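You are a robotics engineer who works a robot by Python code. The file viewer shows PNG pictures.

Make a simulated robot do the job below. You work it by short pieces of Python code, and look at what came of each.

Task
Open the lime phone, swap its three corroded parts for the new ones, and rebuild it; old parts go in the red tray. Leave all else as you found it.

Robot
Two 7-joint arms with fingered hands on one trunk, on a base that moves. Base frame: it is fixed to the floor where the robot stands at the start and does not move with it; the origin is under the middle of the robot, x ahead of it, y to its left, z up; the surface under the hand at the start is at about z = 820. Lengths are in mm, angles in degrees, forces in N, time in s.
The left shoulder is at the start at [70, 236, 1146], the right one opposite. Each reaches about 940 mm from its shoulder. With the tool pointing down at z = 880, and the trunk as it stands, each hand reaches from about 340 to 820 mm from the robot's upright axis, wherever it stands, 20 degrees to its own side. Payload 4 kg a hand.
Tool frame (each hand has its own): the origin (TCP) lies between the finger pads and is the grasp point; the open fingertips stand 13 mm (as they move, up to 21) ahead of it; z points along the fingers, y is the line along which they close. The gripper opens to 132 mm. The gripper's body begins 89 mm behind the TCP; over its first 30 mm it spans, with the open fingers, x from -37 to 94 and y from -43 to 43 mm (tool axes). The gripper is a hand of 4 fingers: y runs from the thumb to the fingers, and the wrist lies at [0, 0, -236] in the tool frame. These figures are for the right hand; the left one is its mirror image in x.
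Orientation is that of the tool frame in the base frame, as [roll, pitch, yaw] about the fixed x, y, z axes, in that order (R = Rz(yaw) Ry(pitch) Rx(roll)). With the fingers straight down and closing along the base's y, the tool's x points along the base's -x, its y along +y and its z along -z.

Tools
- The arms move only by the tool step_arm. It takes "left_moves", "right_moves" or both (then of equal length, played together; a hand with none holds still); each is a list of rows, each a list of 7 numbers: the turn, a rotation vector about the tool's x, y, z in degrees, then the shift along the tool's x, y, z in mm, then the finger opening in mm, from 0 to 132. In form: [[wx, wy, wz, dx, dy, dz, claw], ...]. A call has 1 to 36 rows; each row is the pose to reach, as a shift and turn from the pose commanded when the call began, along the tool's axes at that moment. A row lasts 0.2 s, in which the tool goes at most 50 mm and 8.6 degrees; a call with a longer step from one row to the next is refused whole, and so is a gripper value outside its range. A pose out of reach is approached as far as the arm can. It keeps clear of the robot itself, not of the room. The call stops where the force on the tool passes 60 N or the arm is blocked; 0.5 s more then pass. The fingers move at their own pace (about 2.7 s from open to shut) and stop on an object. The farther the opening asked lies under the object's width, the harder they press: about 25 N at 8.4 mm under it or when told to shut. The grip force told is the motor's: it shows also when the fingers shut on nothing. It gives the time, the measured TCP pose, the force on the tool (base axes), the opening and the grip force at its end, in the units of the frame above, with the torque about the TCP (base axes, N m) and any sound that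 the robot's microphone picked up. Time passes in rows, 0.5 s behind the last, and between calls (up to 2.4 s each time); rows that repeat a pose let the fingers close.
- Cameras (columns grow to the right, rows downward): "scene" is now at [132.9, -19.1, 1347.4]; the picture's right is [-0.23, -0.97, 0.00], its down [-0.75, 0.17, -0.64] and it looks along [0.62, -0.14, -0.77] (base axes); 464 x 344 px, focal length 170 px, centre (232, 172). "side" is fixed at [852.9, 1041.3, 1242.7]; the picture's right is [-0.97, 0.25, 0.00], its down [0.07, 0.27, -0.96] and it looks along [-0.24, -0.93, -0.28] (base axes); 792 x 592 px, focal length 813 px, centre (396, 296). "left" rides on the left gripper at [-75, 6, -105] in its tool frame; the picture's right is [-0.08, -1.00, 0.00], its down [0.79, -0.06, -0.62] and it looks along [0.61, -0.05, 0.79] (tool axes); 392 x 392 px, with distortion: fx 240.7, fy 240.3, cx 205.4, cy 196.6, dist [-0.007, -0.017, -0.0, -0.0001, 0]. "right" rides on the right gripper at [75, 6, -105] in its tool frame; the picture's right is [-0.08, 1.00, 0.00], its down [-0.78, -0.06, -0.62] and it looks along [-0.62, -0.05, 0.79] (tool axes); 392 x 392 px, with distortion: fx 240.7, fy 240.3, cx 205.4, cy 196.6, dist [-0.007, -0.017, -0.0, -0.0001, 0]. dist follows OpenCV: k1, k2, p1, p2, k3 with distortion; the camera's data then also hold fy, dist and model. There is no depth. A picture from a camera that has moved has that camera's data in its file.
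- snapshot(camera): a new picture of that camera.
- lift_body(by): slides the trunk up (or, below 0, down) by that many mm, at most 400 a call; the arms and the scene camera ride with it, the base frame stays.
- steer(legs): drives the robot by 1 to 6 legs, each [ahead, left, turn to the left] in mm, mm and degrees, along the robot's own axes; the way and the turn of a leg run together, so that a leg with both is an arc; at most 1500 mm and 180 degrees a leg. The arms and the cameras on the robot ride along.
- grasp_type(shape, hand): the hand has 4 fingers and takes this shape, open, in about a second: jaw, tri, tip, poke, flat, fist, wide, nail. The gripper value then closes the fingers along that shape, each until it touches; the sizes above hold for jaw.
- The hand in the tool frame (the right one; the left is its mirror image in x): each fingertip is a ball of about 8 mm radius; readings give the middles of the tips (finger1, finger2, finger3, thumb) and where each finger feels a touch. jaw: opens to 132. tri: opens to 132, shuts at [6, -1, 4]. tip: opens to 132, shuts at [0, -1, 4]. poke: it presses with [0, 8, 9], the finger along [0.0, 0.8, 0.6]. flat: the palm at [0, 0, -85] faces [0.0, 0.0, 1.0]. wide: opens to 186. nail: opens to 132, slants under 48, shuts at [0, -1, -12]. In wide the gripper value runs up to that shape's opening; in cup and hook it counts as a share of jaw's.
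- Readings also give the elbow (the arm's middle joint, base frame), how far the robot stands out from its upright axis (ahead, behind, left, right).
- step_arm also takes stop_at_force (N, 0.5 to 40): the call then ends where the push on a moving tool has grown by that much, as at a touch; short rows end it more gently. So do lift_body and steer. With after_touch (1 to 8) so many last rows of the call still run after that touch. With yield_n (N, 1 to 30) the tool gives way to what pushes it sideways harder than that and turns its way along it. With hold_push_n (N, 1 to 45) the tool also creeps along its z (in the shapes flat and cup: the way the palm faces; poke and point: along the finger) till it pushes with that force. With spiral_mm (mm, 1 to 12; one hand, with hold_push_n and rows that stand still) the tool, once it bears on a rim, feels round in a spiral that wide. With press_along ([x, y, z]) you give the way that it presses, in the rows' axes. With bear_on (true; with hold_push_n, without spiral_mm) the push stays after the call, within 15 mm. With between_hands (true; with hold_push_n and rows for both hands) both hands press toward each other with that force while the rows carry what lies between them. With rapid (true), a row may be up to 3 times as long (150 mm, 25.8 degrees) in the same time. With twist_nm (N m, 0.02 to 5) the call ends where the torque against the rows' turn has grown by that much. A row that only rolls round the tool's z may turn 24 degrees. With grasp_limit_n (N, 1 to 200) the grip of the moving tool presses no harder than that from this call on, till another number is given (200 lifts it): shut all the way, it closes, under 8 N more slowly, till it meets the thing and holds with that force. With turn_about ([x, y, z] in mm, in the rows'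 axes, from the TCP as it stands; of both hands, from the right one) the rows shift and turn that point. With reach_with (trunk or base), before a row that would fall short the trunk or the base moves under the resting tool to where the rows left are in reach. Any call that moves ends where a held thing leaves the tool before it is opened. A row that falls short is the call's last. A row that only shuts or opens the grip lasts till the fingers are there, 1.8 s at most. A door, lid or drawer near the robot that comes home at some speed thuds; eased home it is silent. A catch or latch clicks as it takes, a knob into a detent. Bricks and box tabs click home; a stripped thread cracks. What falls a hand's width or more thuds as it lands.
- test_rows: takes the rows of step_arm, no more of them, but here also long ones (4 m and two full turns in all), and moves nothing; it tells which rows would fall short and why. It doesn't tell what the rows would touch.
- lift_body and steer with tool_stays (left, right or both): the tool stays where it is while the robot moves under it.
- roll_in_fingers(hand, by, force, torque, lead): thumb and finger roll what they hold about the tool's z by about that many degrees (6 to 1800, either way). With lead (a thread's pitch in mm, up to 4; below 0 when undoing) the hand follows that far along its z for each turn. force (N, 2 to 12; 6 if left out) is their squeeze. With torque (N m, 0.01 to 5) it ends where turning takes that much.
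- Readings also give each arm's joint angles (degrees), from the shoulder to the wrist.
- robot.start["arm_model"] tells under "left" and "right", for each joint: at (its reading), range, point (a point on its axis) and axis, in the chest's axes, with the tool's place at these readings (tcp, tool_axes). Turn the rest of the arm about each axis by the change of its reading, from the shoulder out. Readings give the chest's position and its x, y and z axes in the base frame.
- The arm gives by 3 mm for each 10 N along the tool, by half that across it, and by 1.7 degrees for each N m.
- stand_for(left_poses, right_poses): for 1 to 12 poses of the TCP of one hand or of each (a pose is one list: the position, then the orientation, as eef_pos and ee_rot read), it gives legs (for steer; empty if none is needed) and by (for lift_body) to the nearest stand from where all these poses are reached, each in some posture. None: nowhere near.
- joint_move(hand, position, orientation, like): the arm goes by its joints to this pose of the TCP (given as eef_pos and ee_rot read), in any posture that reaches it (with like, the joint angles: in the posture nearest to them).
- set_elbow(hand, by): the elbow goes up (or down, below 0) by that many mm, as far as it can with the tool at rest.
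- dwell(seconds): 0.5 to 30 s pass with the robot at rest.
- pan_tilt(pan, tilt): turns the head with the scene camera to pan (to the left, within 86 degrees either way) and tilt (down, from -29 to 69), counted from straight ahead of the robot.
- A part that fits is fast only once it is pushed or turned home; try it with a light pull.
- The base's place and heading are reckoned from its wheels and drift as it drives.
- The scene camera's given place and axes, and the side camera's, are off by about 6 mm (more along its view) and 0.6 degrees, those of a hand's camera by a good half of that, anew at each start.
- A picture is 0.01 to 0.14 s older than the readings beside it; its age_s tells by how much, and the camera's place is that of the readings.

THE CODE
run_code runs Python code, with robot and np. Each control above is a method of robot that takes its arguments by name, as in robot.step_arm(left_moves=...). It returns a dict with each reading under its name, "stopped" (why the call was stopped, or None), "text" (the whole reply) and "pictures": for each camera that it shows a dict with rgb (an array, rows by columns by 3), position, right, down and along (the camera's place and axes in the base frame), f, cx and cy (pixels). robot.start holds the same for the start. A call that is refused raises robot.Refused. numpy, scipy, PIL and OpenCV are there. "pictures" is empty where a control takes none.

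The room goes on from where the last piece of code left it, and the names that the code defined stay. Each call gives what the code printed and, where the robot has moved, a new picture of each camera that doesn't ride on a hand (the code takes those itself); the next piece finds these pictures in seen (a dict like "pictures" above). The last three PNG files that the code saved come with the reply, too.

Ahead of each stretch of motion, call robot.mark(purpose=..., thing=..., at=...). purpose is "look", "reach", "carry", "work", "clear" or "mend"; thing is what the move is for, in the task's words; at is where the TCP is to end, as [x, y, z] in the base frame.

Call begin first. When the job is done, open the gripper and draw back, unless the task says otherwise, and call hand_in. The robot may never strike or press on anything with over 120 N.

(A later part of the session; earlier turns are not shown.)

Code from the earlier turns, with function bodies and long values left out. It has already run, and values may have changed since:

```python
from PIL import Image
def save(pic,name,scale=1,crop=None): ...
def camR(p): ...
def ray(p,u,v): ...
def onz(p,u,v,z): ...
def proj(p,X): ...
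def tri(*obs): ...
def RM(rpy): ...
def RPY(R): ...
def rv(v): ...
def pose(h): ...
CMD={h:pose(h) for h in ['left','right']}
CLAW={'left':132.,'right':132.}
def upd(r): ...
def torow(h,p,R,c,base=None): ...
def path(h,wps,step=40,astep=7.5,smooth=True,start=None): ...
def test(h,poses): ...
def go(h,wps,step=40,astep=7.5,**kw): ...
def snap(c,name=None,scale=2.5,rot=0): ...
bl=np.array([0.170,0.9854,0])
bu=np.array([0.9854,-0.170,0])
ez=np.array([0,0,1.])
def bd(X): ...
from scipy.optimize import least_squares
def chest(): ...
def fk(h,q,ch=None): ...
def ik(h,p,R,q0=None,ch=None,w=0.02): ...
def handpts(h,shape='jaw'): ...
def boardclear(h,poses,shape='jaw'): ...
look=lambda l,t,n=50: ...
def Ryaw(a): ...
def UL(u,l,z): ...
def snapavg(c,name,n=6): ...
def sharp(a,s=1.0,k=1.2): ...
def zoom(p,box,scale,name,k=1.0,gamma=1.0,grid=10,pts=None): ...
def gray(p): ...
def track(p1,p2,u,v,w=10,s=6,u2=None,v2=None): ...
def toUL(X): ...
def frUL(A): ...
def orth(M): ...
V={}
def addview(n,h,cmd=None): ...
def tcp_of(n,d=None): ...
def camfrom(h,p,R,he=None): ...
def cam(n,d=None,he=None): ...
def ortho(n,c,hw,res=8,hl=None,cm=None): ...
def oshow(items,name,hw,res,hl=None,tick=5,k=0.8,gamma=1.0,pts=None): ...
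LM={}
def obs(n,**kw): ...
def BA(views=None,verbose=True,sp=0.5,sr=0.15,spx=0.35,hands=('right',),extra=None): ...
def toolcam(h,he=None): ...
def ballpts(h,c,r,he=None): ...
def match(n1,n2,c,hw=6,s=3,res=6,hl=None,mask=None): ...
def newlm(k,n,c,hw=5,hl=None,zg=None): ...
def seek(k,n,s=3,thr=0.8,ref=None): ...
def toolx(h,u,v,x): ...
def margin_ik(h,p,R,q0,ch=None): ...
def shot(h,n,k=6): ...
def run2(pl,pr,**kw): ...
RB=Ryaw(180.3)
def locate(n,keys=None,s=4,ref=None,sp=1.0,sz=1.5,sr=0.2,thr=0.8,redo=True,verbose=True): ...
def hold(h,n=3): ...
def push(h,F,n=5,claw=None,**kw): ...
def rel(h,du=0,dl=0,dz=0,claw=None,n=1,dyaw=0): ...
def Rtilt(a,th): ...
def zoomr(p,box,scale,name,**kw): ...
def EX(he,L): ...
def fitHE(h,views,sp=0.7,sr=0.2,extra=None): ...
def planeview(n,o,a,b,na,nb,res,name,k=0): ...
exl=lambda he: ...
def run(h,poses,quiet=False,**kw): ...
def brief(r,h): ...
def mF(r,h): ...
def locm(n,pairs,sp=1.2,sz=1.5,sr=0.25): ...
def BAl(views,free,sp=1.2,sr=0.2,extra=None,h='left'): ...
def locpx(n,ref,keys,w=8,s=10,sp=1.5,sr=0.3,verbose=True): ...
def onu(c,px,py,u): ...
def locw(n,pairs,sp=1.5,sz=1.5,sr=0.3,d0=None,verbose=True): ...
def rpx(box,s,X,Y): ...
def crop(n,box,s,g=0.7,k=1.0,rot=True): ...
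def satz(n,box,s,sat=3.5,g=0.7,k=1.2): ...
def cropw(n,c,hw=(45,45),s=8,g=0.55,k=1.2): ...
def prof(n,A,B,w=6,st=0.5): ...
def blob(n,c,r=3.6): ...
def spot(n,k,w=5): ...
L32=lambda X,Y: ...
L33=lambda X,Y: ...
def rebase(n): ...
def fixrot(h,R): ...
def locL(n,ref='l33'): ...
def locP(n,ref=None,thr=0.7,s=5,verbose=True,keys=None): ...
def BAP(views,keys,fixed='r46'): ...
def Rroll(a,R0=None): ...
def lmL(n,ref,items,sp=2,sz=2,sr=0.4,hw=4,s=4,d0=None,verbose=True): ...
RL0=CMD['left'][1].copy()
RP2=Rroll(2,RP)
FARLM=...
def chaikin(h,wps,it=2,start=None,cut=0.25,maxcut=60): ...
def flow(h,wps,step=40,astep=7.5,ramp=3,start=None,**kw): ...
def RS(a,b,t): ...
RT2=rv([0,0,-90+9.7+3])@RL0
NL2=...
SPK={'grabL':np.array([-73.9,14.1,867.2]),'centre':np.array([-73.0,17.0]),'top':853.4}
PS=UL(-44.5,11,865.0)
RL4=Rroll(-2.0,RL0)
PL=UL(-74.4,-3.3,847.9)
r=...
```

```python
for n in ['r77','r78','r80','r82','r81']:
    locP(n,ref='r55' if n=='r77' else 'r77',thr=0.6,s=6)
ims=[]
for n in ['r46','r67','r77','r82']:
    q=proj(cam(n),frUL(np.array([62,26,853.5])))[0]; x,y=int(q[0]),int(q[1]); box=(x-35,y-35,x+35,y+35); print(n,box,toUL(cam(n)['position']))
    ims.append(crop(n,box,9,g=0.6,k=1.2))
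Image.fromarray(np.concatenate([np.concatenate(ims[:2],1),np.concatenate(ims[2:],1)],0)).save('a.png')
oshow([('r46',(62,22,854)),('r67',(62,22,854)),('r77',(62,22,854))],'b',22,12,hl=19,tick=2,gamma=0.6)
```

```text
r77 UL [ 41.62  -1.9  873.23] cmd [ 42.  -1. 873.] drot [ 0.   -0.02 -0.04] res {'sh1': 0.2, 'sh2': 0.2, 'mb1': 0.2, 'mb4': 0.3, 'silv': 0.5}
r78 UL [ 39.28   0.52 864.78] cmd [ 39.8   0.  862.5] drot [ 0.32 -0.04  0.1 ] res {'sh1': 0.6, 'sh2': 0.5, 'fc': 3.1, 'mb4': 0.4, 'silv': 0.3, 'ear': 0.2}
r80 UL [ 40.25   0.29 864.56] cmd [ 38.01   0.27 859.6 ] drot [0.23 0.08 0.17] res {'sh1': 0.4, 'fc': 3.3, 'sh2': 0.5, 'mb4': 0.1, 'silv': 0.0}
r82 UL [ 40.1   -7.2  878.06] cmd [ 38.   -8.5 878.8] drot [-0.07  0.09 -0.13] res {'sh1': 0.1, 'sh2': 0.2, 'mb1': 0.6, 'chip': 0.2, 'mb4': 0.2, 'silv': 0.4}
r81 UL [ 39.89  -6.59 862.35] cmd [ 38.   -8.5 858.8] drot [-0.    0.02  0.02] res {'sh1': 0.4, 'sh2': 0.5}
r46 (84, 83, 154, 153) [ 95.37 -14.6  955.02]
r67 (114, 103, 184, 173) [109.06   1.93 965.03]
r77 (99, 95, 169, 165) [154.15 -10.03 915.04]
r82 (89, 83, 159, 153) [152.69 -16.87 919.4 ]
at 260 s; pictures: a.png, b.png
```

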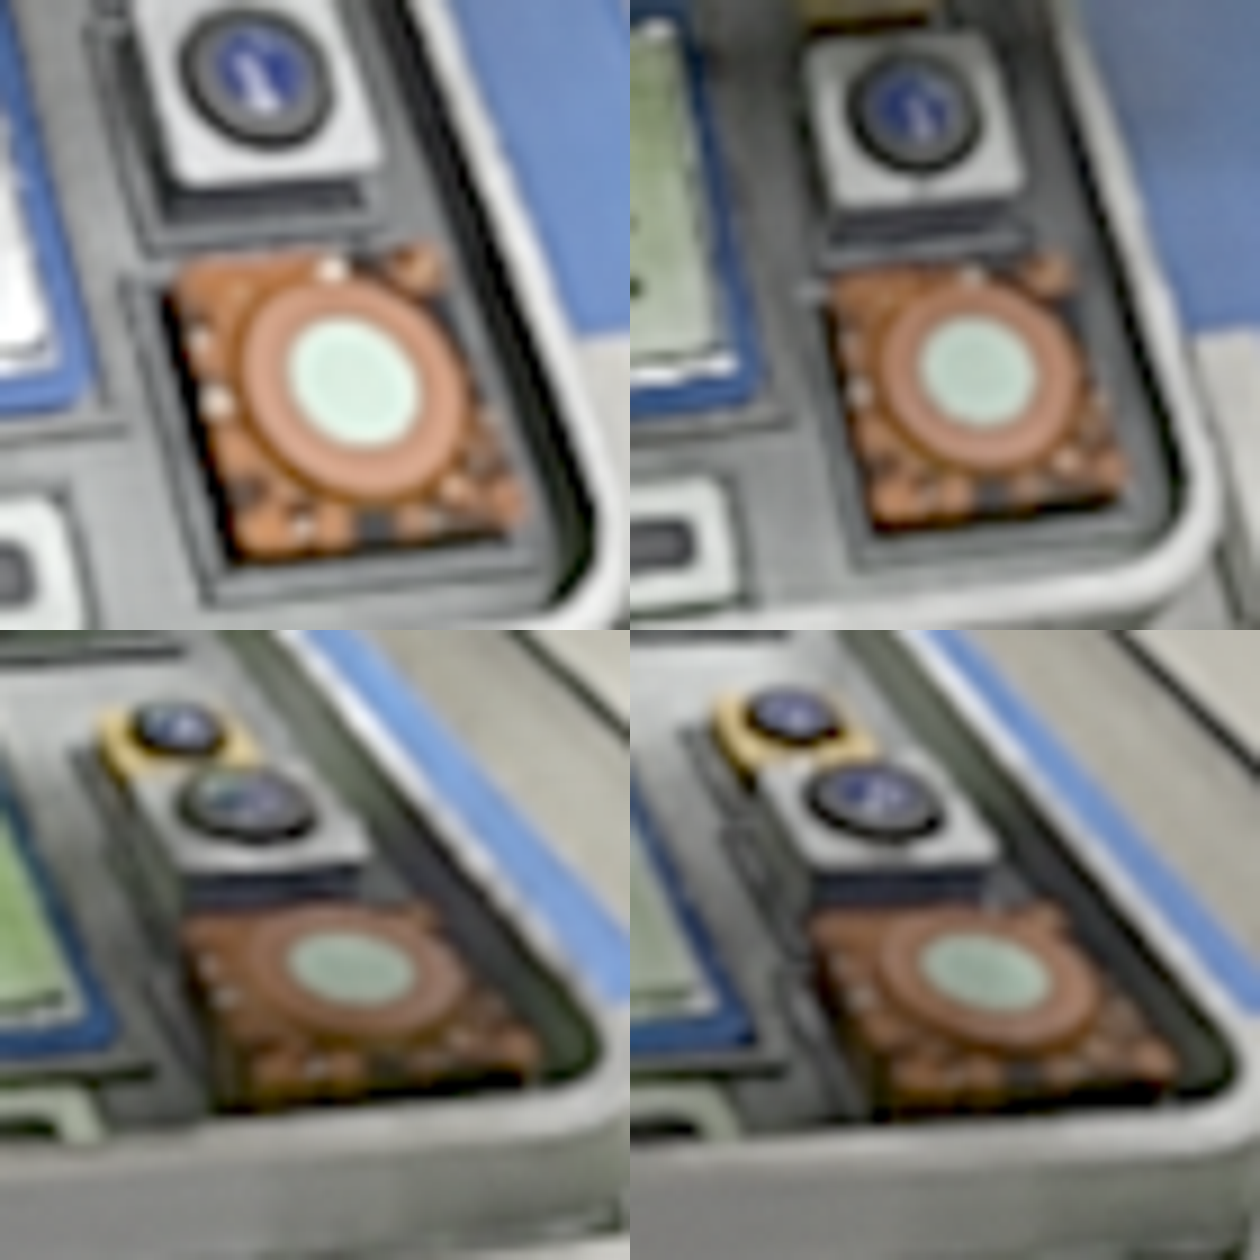

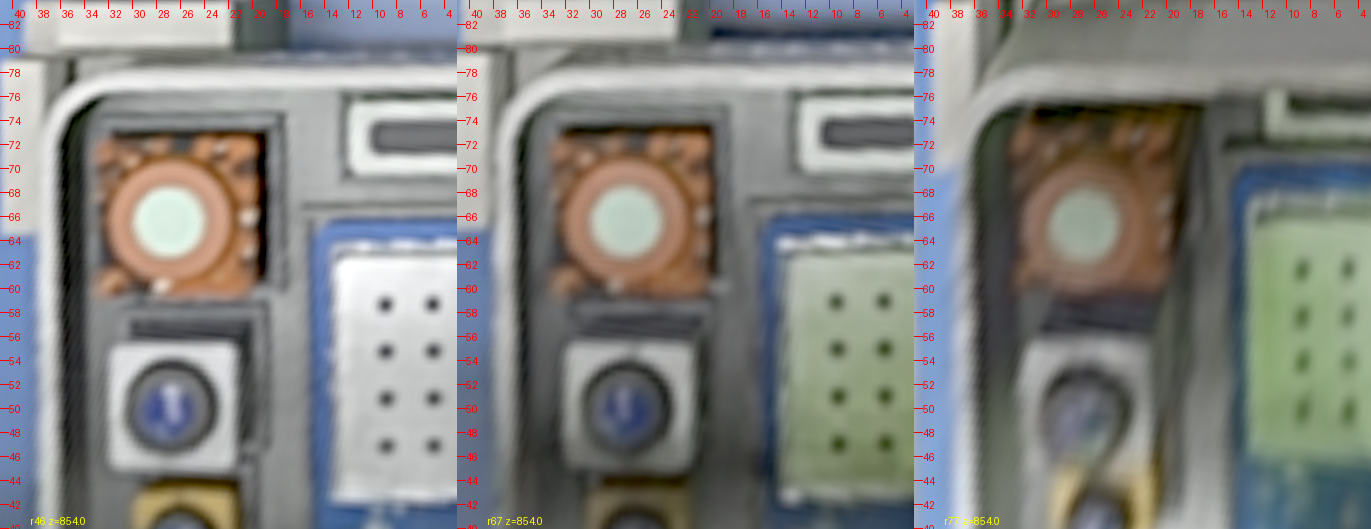

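```python
sc=seen['scene']; sd=seen['side']
zoom(sc,(245,150,375,235),8,'a',gamma=0.8)
zoom(sd,(280,245,430,325),7,'b',gamma=0.8)
for n in ['r42','r43','r44']:
    print(n,proj(cam(n),frUL(np.array([215,-390,835.]))))
print(toUL(onz(sc,*(318,172),833)))
oshow([('r44',(190,-370,835))],'c',80,6,hl=90,tick=10,gamma=0.7)
```

```text
r42 [[506.38  68.79]]
r43 [[397.98 128.4 ]]
r44 [[514.19  59.03]]
[ 174.16 -404.77  833.  ]
at 260 s; pictures: a.png, b.png, c.png
```

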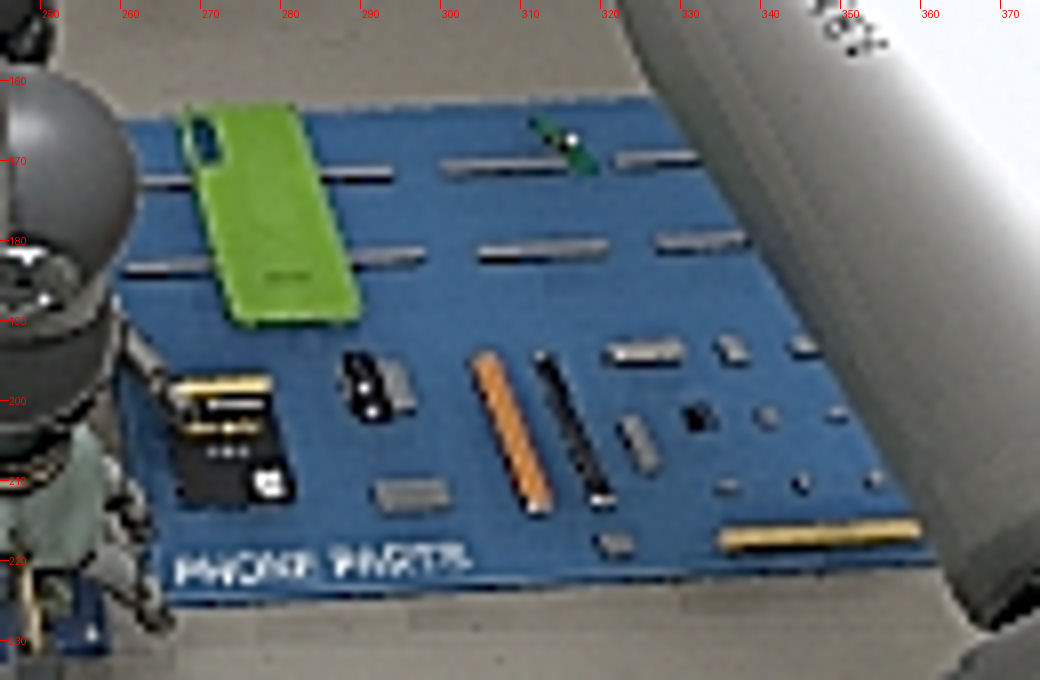

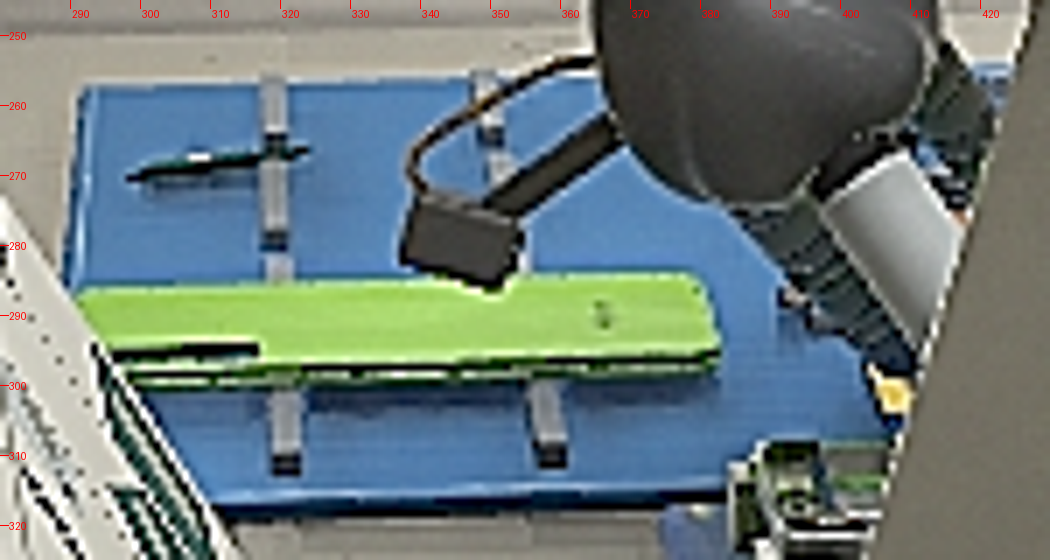

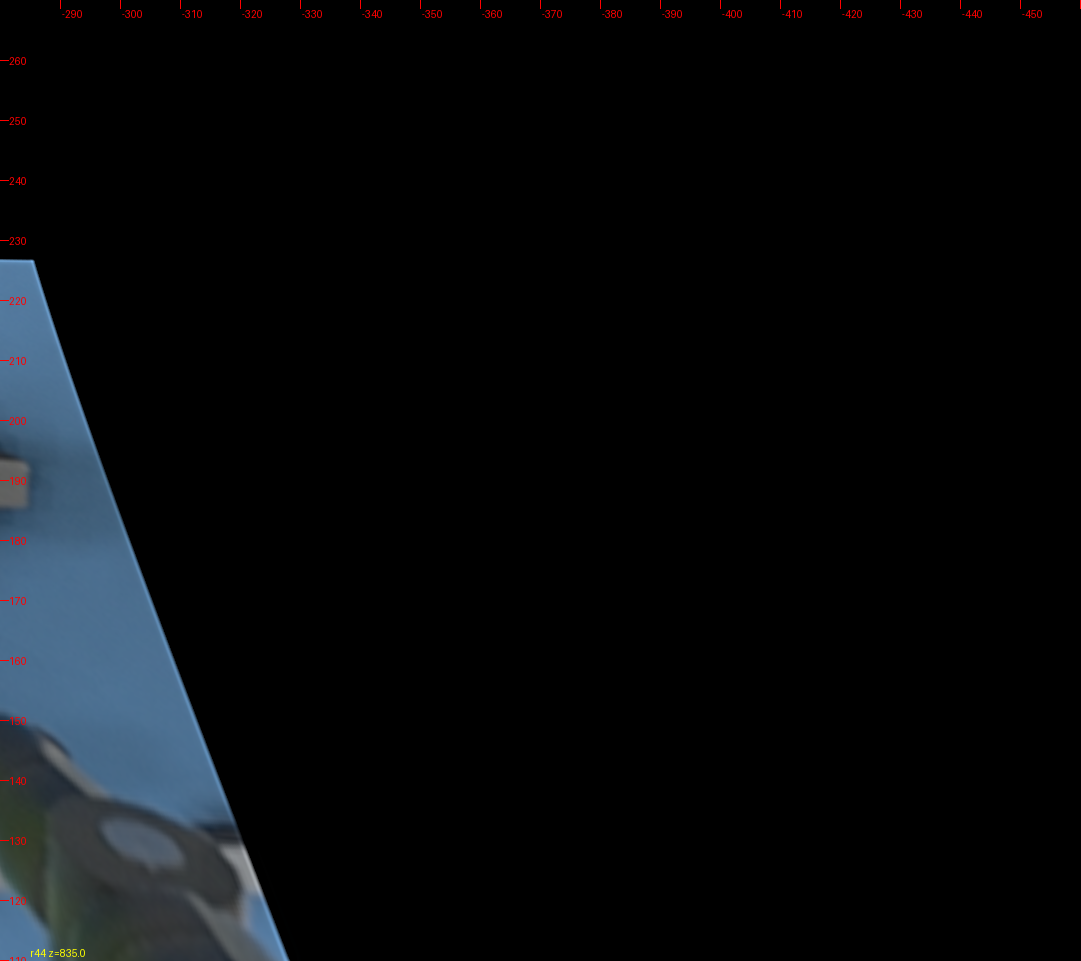

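```python
for a,b in [((311.3,165),(298,270.3)),((319.5,171.5),(324.3,266.6)),((316.4,167.3),(308.5,267.5))]:
    X,e=tri((sc,*a),(sd,*b)); print(toUL(X),e,toUL(onz(sd,*b,833)))
PT=np.array([589,440,850.])
pl=[(UL(-74,-3.6,853),RL0,0),(UL(-74,-3.4,858),RL0,0)]
pl+=flow('left',[(UL(-74,-3,900),RL0,0),(UL(-75,5,1030),RL0,0),(UL(-75,500,1035),RS(RL0,RT2,0.85),0),(UL(-20,610,1000),RT2,0),(PT+ez*60,RT2,0),(PT,RT2,0)],step=44,start=pl[-1][:2])
pR=CMD['right'][0]
pr=[(pR,RP2,16)]*2+[(pR+ez*4,RP2,16)]+flow('right',[(UL(20,-6,890),RP2,20),(UL(80,-140,915),Rtilt(180.3,-15),60),(UL(200,-385,915),RB,100)],step=28,start=(pR+ez*4,RP2))
print(len(pl),len(pr)); print(test('right',pr)); print(test('left',pl))
```

```text
[ 239.16 -398.7   822.27] [5.65, 5.65] [ 242.09 -373.22  833.  ]
[ 187.11 -421.26  825.14] [3.13, 3.13] [ 189.23 -399.12  833.  ]
[ 218.87 -417.9   823.77] [4.45, 4.45] [ 221.39 -394.39  833.  ]
26 22
every row is in reach
right fingertips at the last pose, as now bent (base frame): [[603.0, -654.0, 927.0], [595.0, -564.0, 910.0], [558.0, -646.0, 927.0], [601.0, -532.0, 912.0]]
every row is in reach
left fingertips at the last pose, as now bent (base frame): [[507.0, 459.0, 849.0], [579.0, 440.0, 862.0], [510.0, 413.0, 850.0], [599.0, 441.0, 862.0]]
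at 260 s; pictures: scene, side
```

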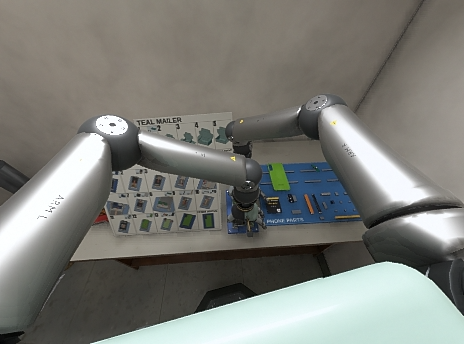

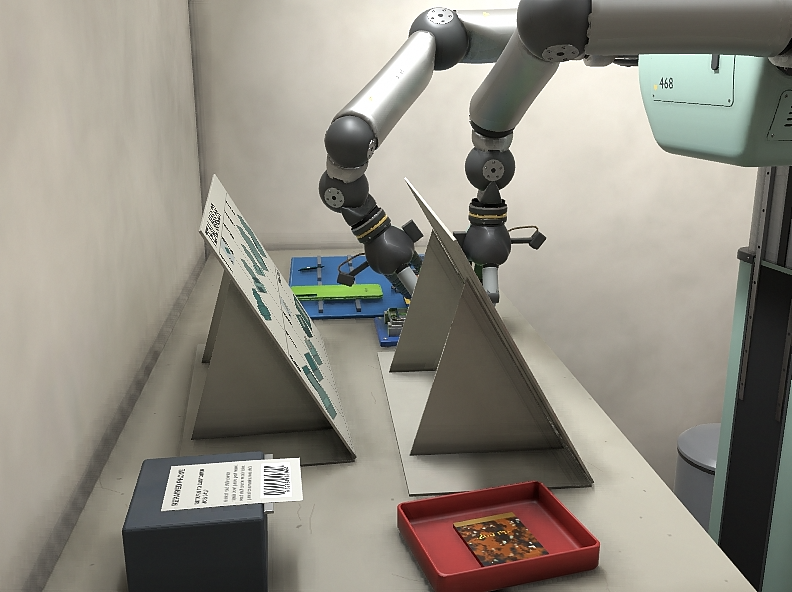

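```python
for px in [(205,250),(160,345),(100,470),(30,590),(196,262)]: print(px,toUL(onz(sd,*px,823.5)),onz(sd,*px,823.5))
def Ry2(a,th=0): return rv(-th*bl)@Ryaw(a)
pr=[(pR,RP2,16)]*2+[(pR+ez*4,RP2,16)]+flow('right',[(UL(20,-10,890),RP2,20),(UL(50,-170,925),Ry2(160,-15),30),(UL(110,-300,930),Ry2(70),50),(UL(170,-370,925),Ry2(-10),80),(UL(212,-395,900),Ry2(-65),110)],step=30,astep=8,start=(pR+ez*4,RP2),ramp=1)
print(len(pr)); print(test('right',pr[:36]))
print(test('right',pr[::2][:30]+[pr[-1],(UL(212,-400,832),Ry2(-65),10)]))
```

```text
(205, 250) [ 460.15 -614.91  823.5 ] [ 813.92 -819.72  823.5 ]
(160, 345) [439.81  29.91 823.5 ] [ 903.51 -180.79  823.5 ]
(100, 470) [428.19 424.68 823.5 ] [959.18 210.22 823.5 ]
(30, 590) [432.33 628.08 823.5 ] [997.84 409.96 823.5 ]
(196, 262) [ 463.62 -500.85  823.5 ] [ 836.74 -707.91  823.5 ]
38
right hand would fall short: row 30 (row 30: joint 3 at its end (1 is at the shoulder); short by 8.0 mm and 278.0 degrees; another posture of the arm reaches the last pose; with reach_with the robot looks for a place from which the rows are in reach)
right fingertips at the last pose, as now bent (base frame): [[681.0, -486.0, 917.0], [614.0, -546.0, 900.0], [702.0, -527.0, 918.0], [585.0, -561.0, 902.0]]
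right hand would fall short: row 16 (row 16: joint 3 at its end (1 is at the shoulder); short by 14.0 mm and 269.0 degrees; another posture of the arm reaches the last pose; with reach_with the robot looks for a place from which the rows are in reach)
right fingertips at the last pose, as now bent (base frame): [[701.0, -516.0, 844.0], [623.0, -561.0, 827.0], [713.0, -560.0, 845.0], [591.0, -570.0, 829.0]]
at 260 s; pictures: scene, side
```

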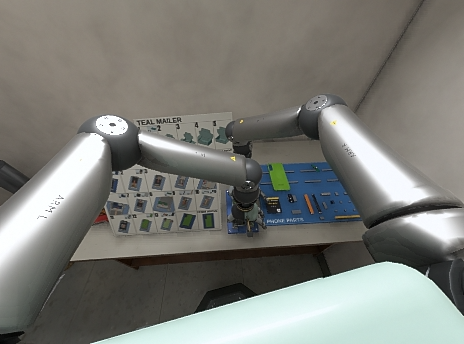

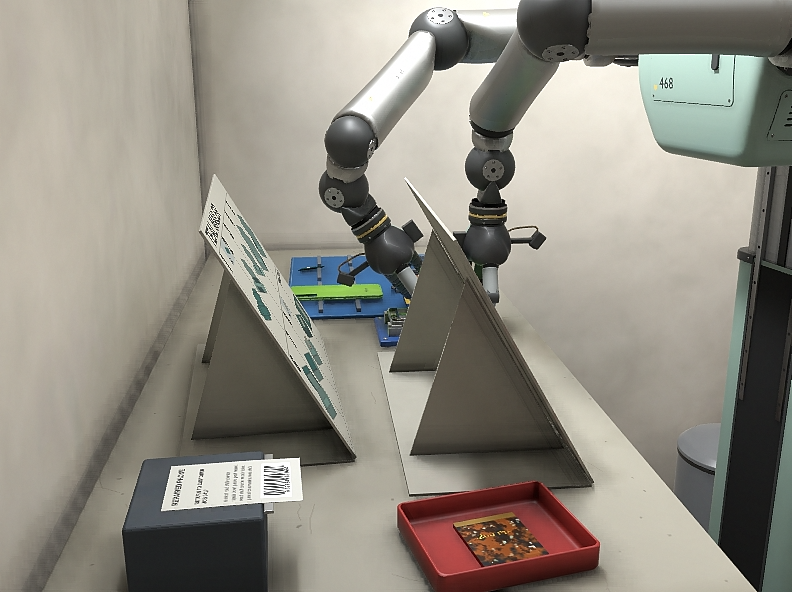

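```python
def torows(h,poses):
    rows=[]; prev=np.zeros(3)
    for q in poses:
        r=torow(h,*q); v=np.array(r[:3]); a=np.linalg.norm(v)
        if a>1e-6:
            alt=v/a*(a-360)
            if np.linalg.norm(alt-prev)<np.linalg.norm(v-prev): v=alt
        prev=v; rows.append([float(x) for x in v]+r[3:])
    return rows
def test(h,poses): return robot.test_rows(**{h+'_moves':torows(h,poses)})['text']
print(test('right',pr[::2][:30]+[pr[-1],(UL(212,-400,832),Ry2(-65),10)]))
print(test('right',pr[::2][:30]+[pr[-1],(UL(212,-400,832),Ry2(-80),10)]))
```

```text
every row is in reach
right fingertips at the last pose, as now bent (base frame): [[701.0, -516.0, 844.0], [623.0, -561.0, 827.0], [713.0, -560.0, 845.0], [591.0, -570.0, 829.0]]
every row is in reach
right fingertips at the last pose, as now bent (base frame): [[710.0, -542.0, 844.0], [623.0, -565.0, 827.0], [710.0, -588.0, 845.0], [590.0, -565.0, 829.0]]
at 260 s; pictures: scene, side
```

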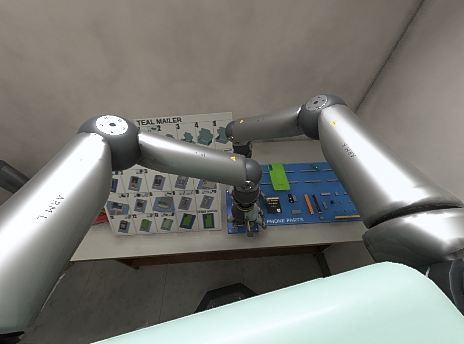

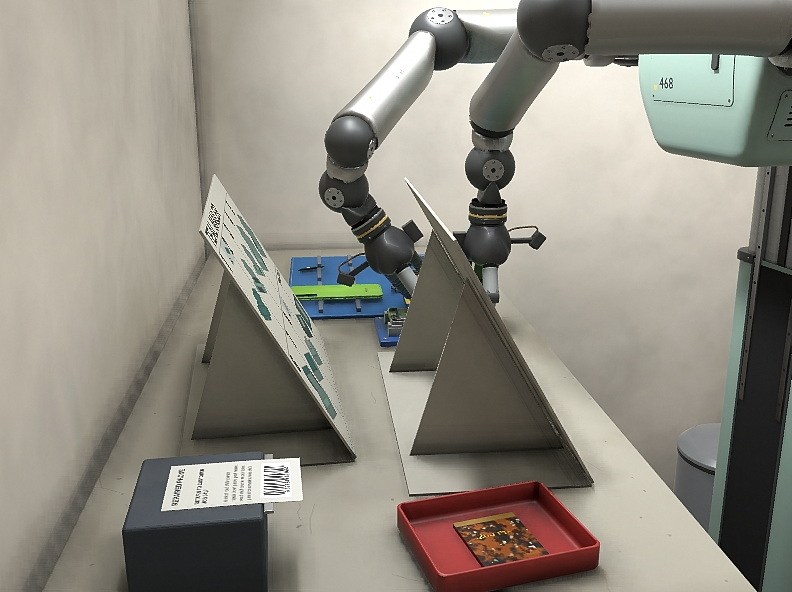

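```python
pr=[(pR,RP2,16)]*2+[(pR+ez*4,RP2,16)]+flow('right',[(UL(20,-10,890),RP2,20),(UL(50,-170,925),Ry2(160,-12),30),(UL(110,-300,930),Ry2(70),50),(UL(170,-370,925),Ry2(-10),80),(UL(212,-395,895),Ry2(-65),120)],step=30,astep=7.6,start=(pR+ez*4,RP2),ramp=1)
print(len(pr))
robot.mark(purpose='carry',thing='old sub board',at=[589,440,829])
r=run2(pl,pr[:len(pl)])
shot('left','l78')
print(r['left_fingertips'])
zoom('l78',(60,60,340,340),3,'a',gamma=0.7,grid=20)
prrest=pr[len(pl):]
```

```text
40
left t 266.7 stop None UL [ 23.6 588.6 848.9] cmd [ 24.4 588.2 850. ] rot [178.7, -0.2, -86.5] F [-1.3, -0.6, 0.6] w 2.1 g 7.3
    left_touch: [-, [-1.1, 3.0, -3.6], -, [-2.1, -5.8, -3.3]]
right t 266.7 stop None UL [ 137.6 -329.6  928.5] cmd [ 136.1 -330.4  927.8] rot [179.7, 0.0, -154.4] F [0.4, 0.2, 0.8] w 62.2 g 0.0
    left_touch: [-, [-1.1, 3.0, -3.6], -, [-2.1, -5.8, -3.3]]
[[-22.6, 78.2, 3.3], [-0.1, 8.0, -11.3], [23.1, 78.0, 3.5], [-0.4, -12.0, -12.5]]
at 267 s; pictures: scene, side, a.png
```

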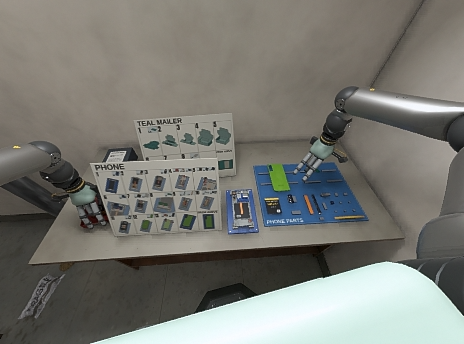

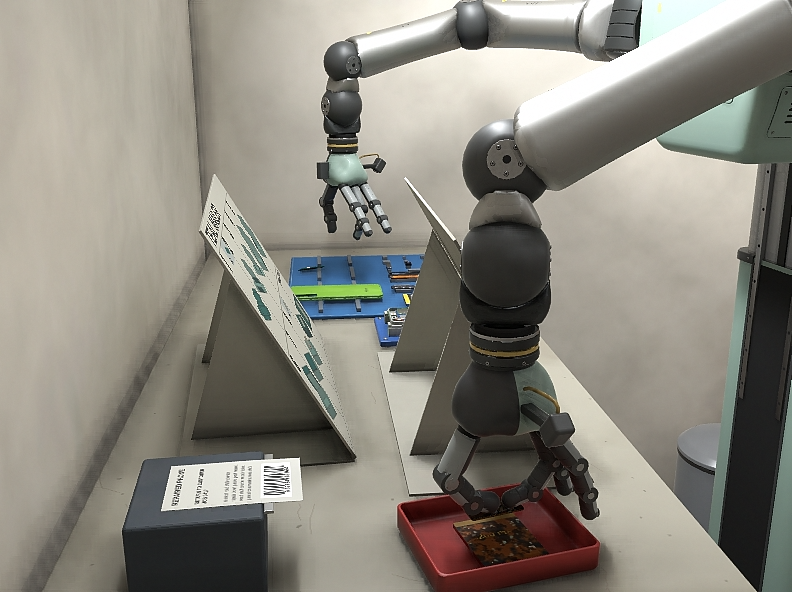

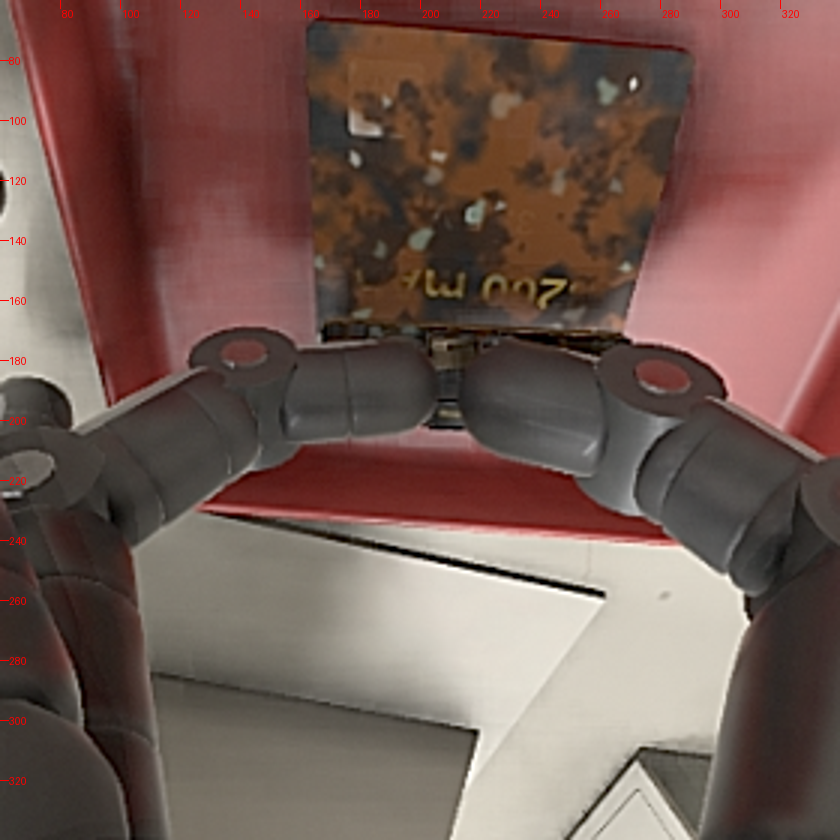

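```python
pl=[(np.array([589,440,z]),RT2,0) for z in (849,847,844,841,838)]
r=run2(pl,prrest,grasp_limit_n=2.5)
print(r['left_fingertips'],r['left_touch'] if 'left_touch' in r else '')
shot('right','r93')
zoomr('r93',(100,60,320,280),4,'a',gamma=0.7)
oshow([('r93',(212,-400,833))],'b',45,10,hl=45,tick=5,gamma=0.7)
```

```text
left t 270.7 stop None UL [ 22.9 587.6 837.6] cmd [ 24.4 588.2 838. ] rot [178.7, -0.2, -86.5] F [0.4, 0.5, -0.9] w 2.9 g 2.6
    left_touch: [-, [-2.5, 3.1, -3.8], -, [-2.5, -6.4, -2.7]]
right t 270.7 stop None UL [ 213.4 -393.2  895.6] cmd [ 212. -395.  895.] rot [179.9, -0.3, 105.3] F [-0.3, 0.0, 0.3] w 118.1 g 0.0
    left_touch: [-, [-2.5, 3.1, -3.8], -, [-2.5, -6.4, -2.7]]
[[-22.8, 92.5, -4.2], [0.3, 10.0, -11.0], [23.1, 91.9, -3.5], [-0.4, -12.0, -12.5]] [None, [-2.5, 3.1, -3.8], None, [-2.5, -6.4, -2.7]]
at 271 s; pictures: scene, side, a.png, b.png
```

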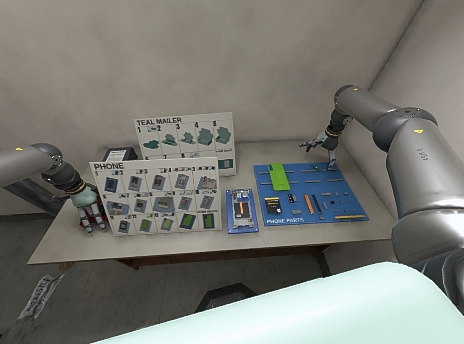

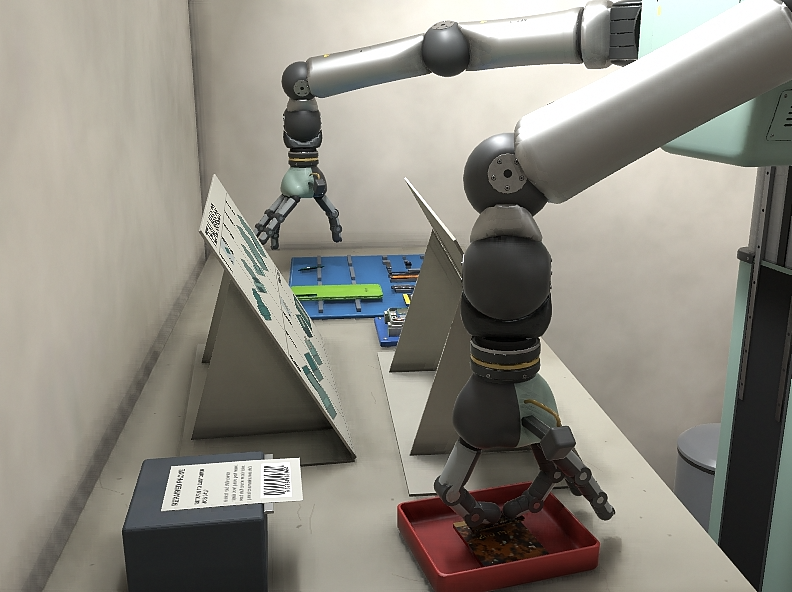

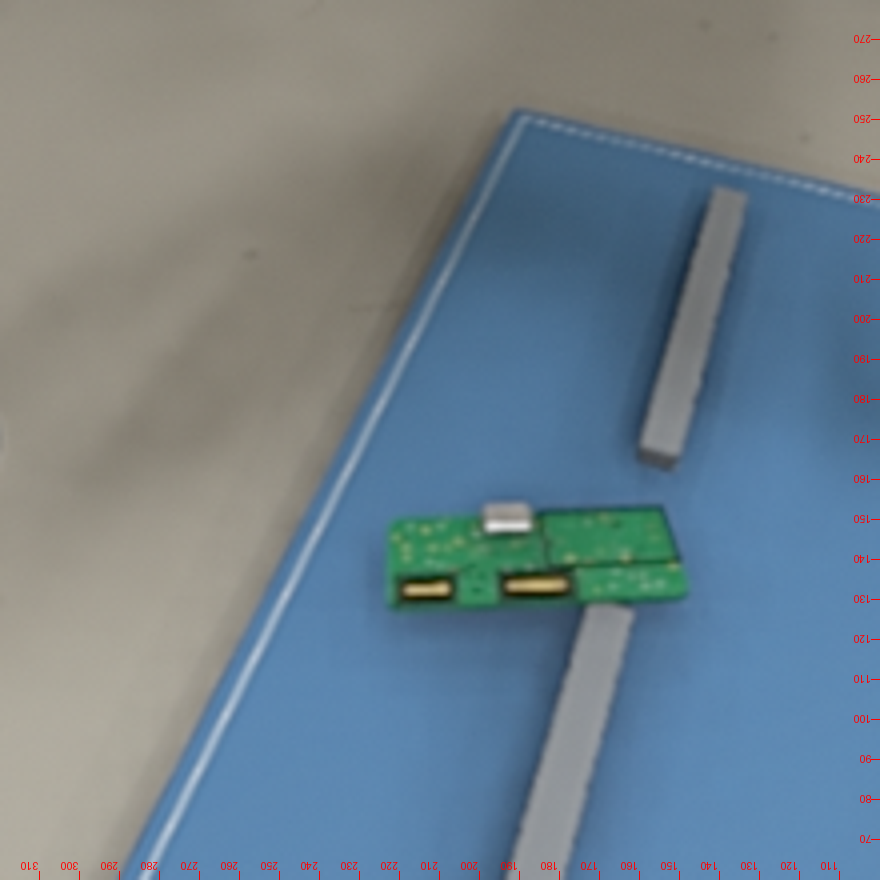

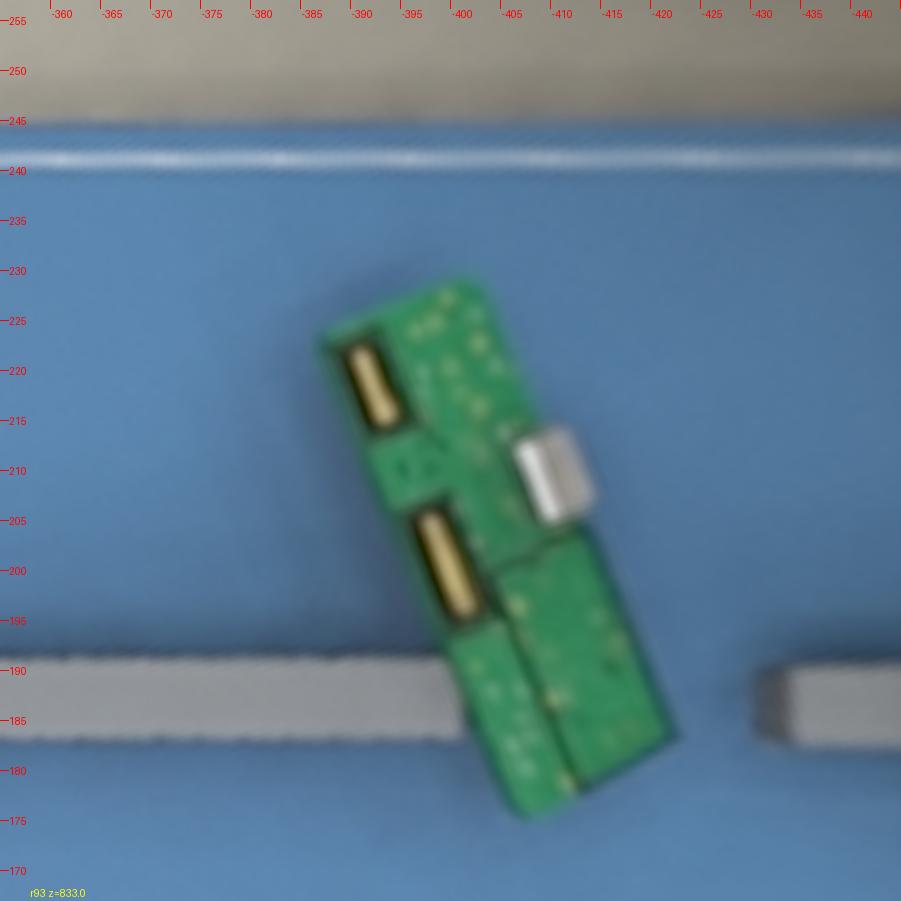

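```python
P0=np.array([589,440,830.7])
r=run('left',[(np.array([589,440,z]),RT2,0) for z in (835,832.5,830.7)]+[(P0,RT2,9)])
robot.mark(purpose='reach',thing='old camera',at=UL(65.8,27,849).tolist())
RC4=Rroll(1.0,RL0)
pl=flow('left',[(P0+ez*80,RT2,9),(UL(-20,612,1000),RT2,12),(UL(-75,500,1035),RS(RL0,RT2,0.85),14),(UL(-75,10,1030),RL0,16),(UL(-30,-5,960),RL0,16),(UL(40,0,900),RL0,16),(UL(60,15,880),RC4,16)],step=44)
print(len(pl)); print(test('left',pl))
oshow([('l56',(-70,3,850)),('l73',(-70,3,850))],'a',16,14,hl=32,tick=2,gamma=0.7)
zoomr('r93',(140,118,232,165),12,'b',gamma=0.7)
```

```text
left t 272.6 stop None UL [ 23.8 589.1 830.9] cmd [ 24.4 588.2 830.7] rot [178.7, -0.2, -86.5] F [0.0, -0.2, 0.6] w 8.5 g 0.0
26
every row is in reach
left fingertips at the last pose, as now bent (base frame): [[485.0, -226.0, 892.0], [523.0, -142.0, 892.0], [530.0, -236.0, 893.0], [527.0, -116.0, 892.0]]
at 273 s; pictures: scene, side, a.png, b.png
```

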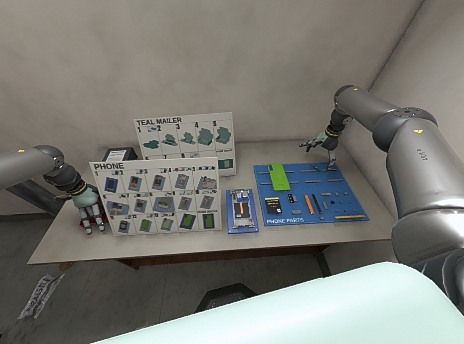

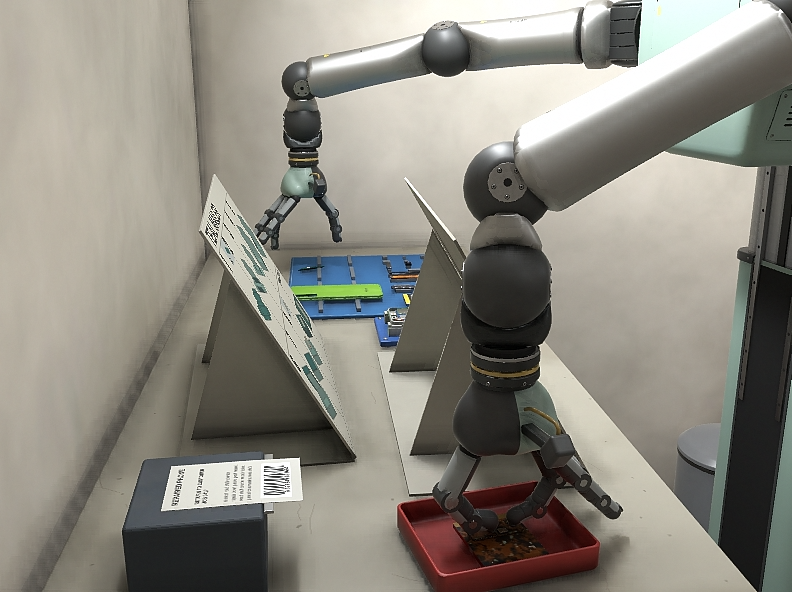

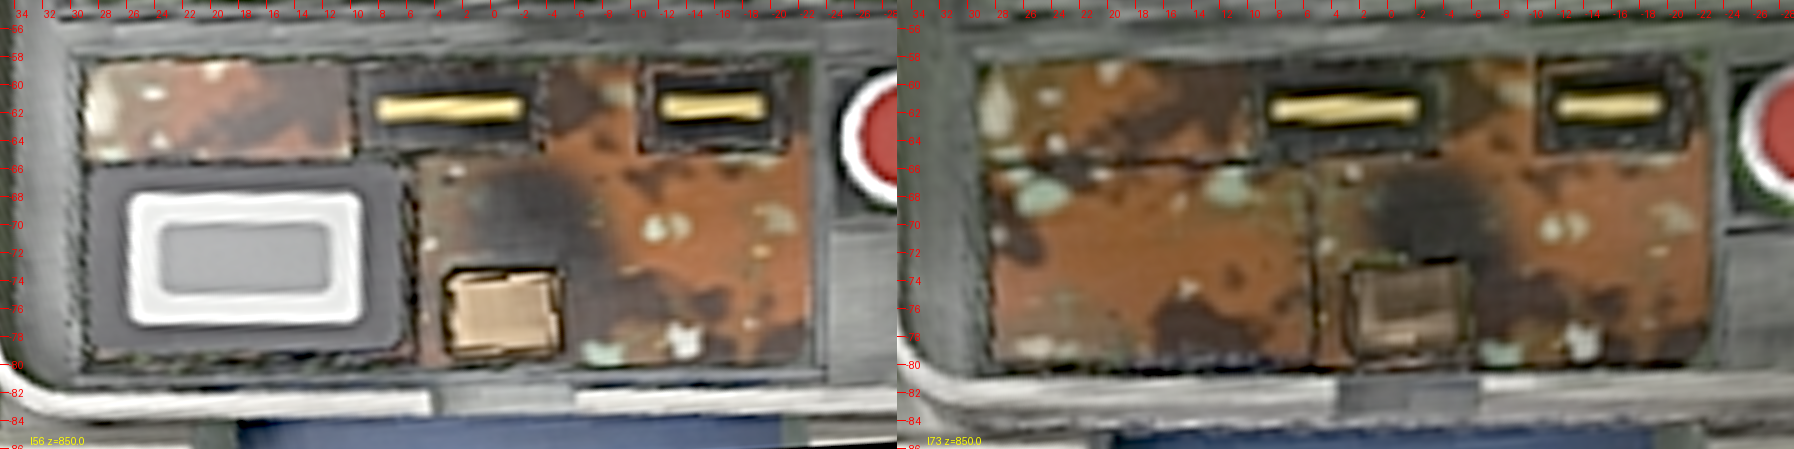

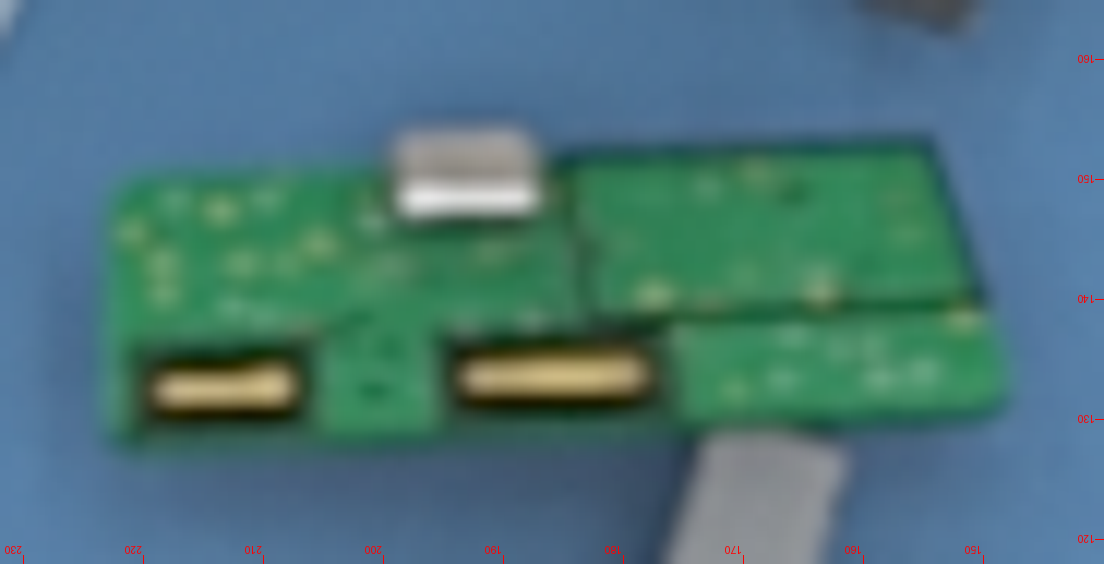

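```python
r=run('left',pl)
shot('left','l79')
SBM={'FL':(-58.3,28.8,0),'FR':(-57.8,-22.3,0),'NR':(-80,-22.5,0),'NL':(-80.4,28.5,0),'o1':(-62,8.3,.7),'o2':(-61.9,-2,.7),'b1':(-61.8,-12,.7),'b2':(-61.7,-19.3,.7),'rc':(-65.5,5.3,.4),'rl':(-65.7,28.9,.4),'rn':(-80,5.2,.4),'u1':(-79.6,3.2,2.5),'u2':(-79.6,-4.8,2.5)}
SB0=np.array([-76.5,-0.8,0.])  # USB centre on the board's top
def fitsb(obs,x0,zprior=None):
    """obs: list of (view,{key:px}); returns USB-centre (base) and rotation (board axes in base)"""
    B=np.stack([bu,bl,ez],1)
    def pts(x,ks): return x[:3]+(rv(x[3:])@B@(np.array([SBM[k] for k in ks])-SB0).T).T
    def f(x):
        e=[(proj(cam(n),pts(x,list(o)))-np.array(list(o.values()))).ravel()/0.4 for n,o in obs]
        if zprior: e.append([(pts(x,['NR','NL'])[:,2].min()-zprior[0])/zprior[1]])
        return np.concatenate(e)
    s=least_squares(f,x0,loss='soft_l1'); x=s.x; Rm=rv(x[3:])@B
    print('usb',toUL(x[:3]),'rms',np.sqrt(np.mean(s.fun**2))*0.4,'normal UL',(B.T@Rm[:,2]).round(3),'u-axis',(B.T@Rm[:,0]).round(3))
    for k in ('FL','FR','NR','NL'): print(k,toUL(pts(x,[k])[0]))
    return x
b=(140,118,232,165)
o93={k:rpx(b,12,*v) for k,v in {'FL':(1015,420),'FR':(100,455),'NR':(110,172),'NL':(932,140),'o1':(650,373),'o2':(462,377),'b1':(297,385),'b2':(153,390),'rc':(590,320),'rl':(985,305),'rn':(572,158),'u1':(533,125),'u2':(395,128)}.items()}
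xs=fitsb([('r93',o93)],np.r_[UL(208,-408,831),0,0,112])
xs=fitsb([('r93',o93)],xs,zprior=(828,0.7))
zoom('l79',(110,60,320,260),5,'a',gamma=0.7)
```

```text
left t 279.0 stop None UL [ 58.8  16.2 880.1] cmd [ 60.  15. 880.] rot [179.3, -0.5, -9.5] F [-0.9, 0.2, -1.0] w 14.2 g 0.1
usb [ 208.92 -408.53  833.6 ] rms 0.44016048130282104 normal UL [ 0.13 -0.28  0.95] u-axis [-0.35  0.88  0.31]
FL [ 175.06 -403.55  839.58]
FR [ 222.25 -383.95  839.11]
NR [ 230.27 -403.49  832.26]
NL [ 183.14 -422.95  832.75]
usb [ 208.95 -409.3   831.98] rms 0.5171262651148004 normal UL [ 0.14 -0.27  0.95] u-axis [-0.34  0.89  0.31]
FL [ 175.23 -404.05  838.51]
FR [ 222.53 -384.76  837.02]
NR [ 230.31 -404.41  830.21]
NL [ 183.07 -423.57  831.73]
at 279 s; pictures: scene, side, a.png
```

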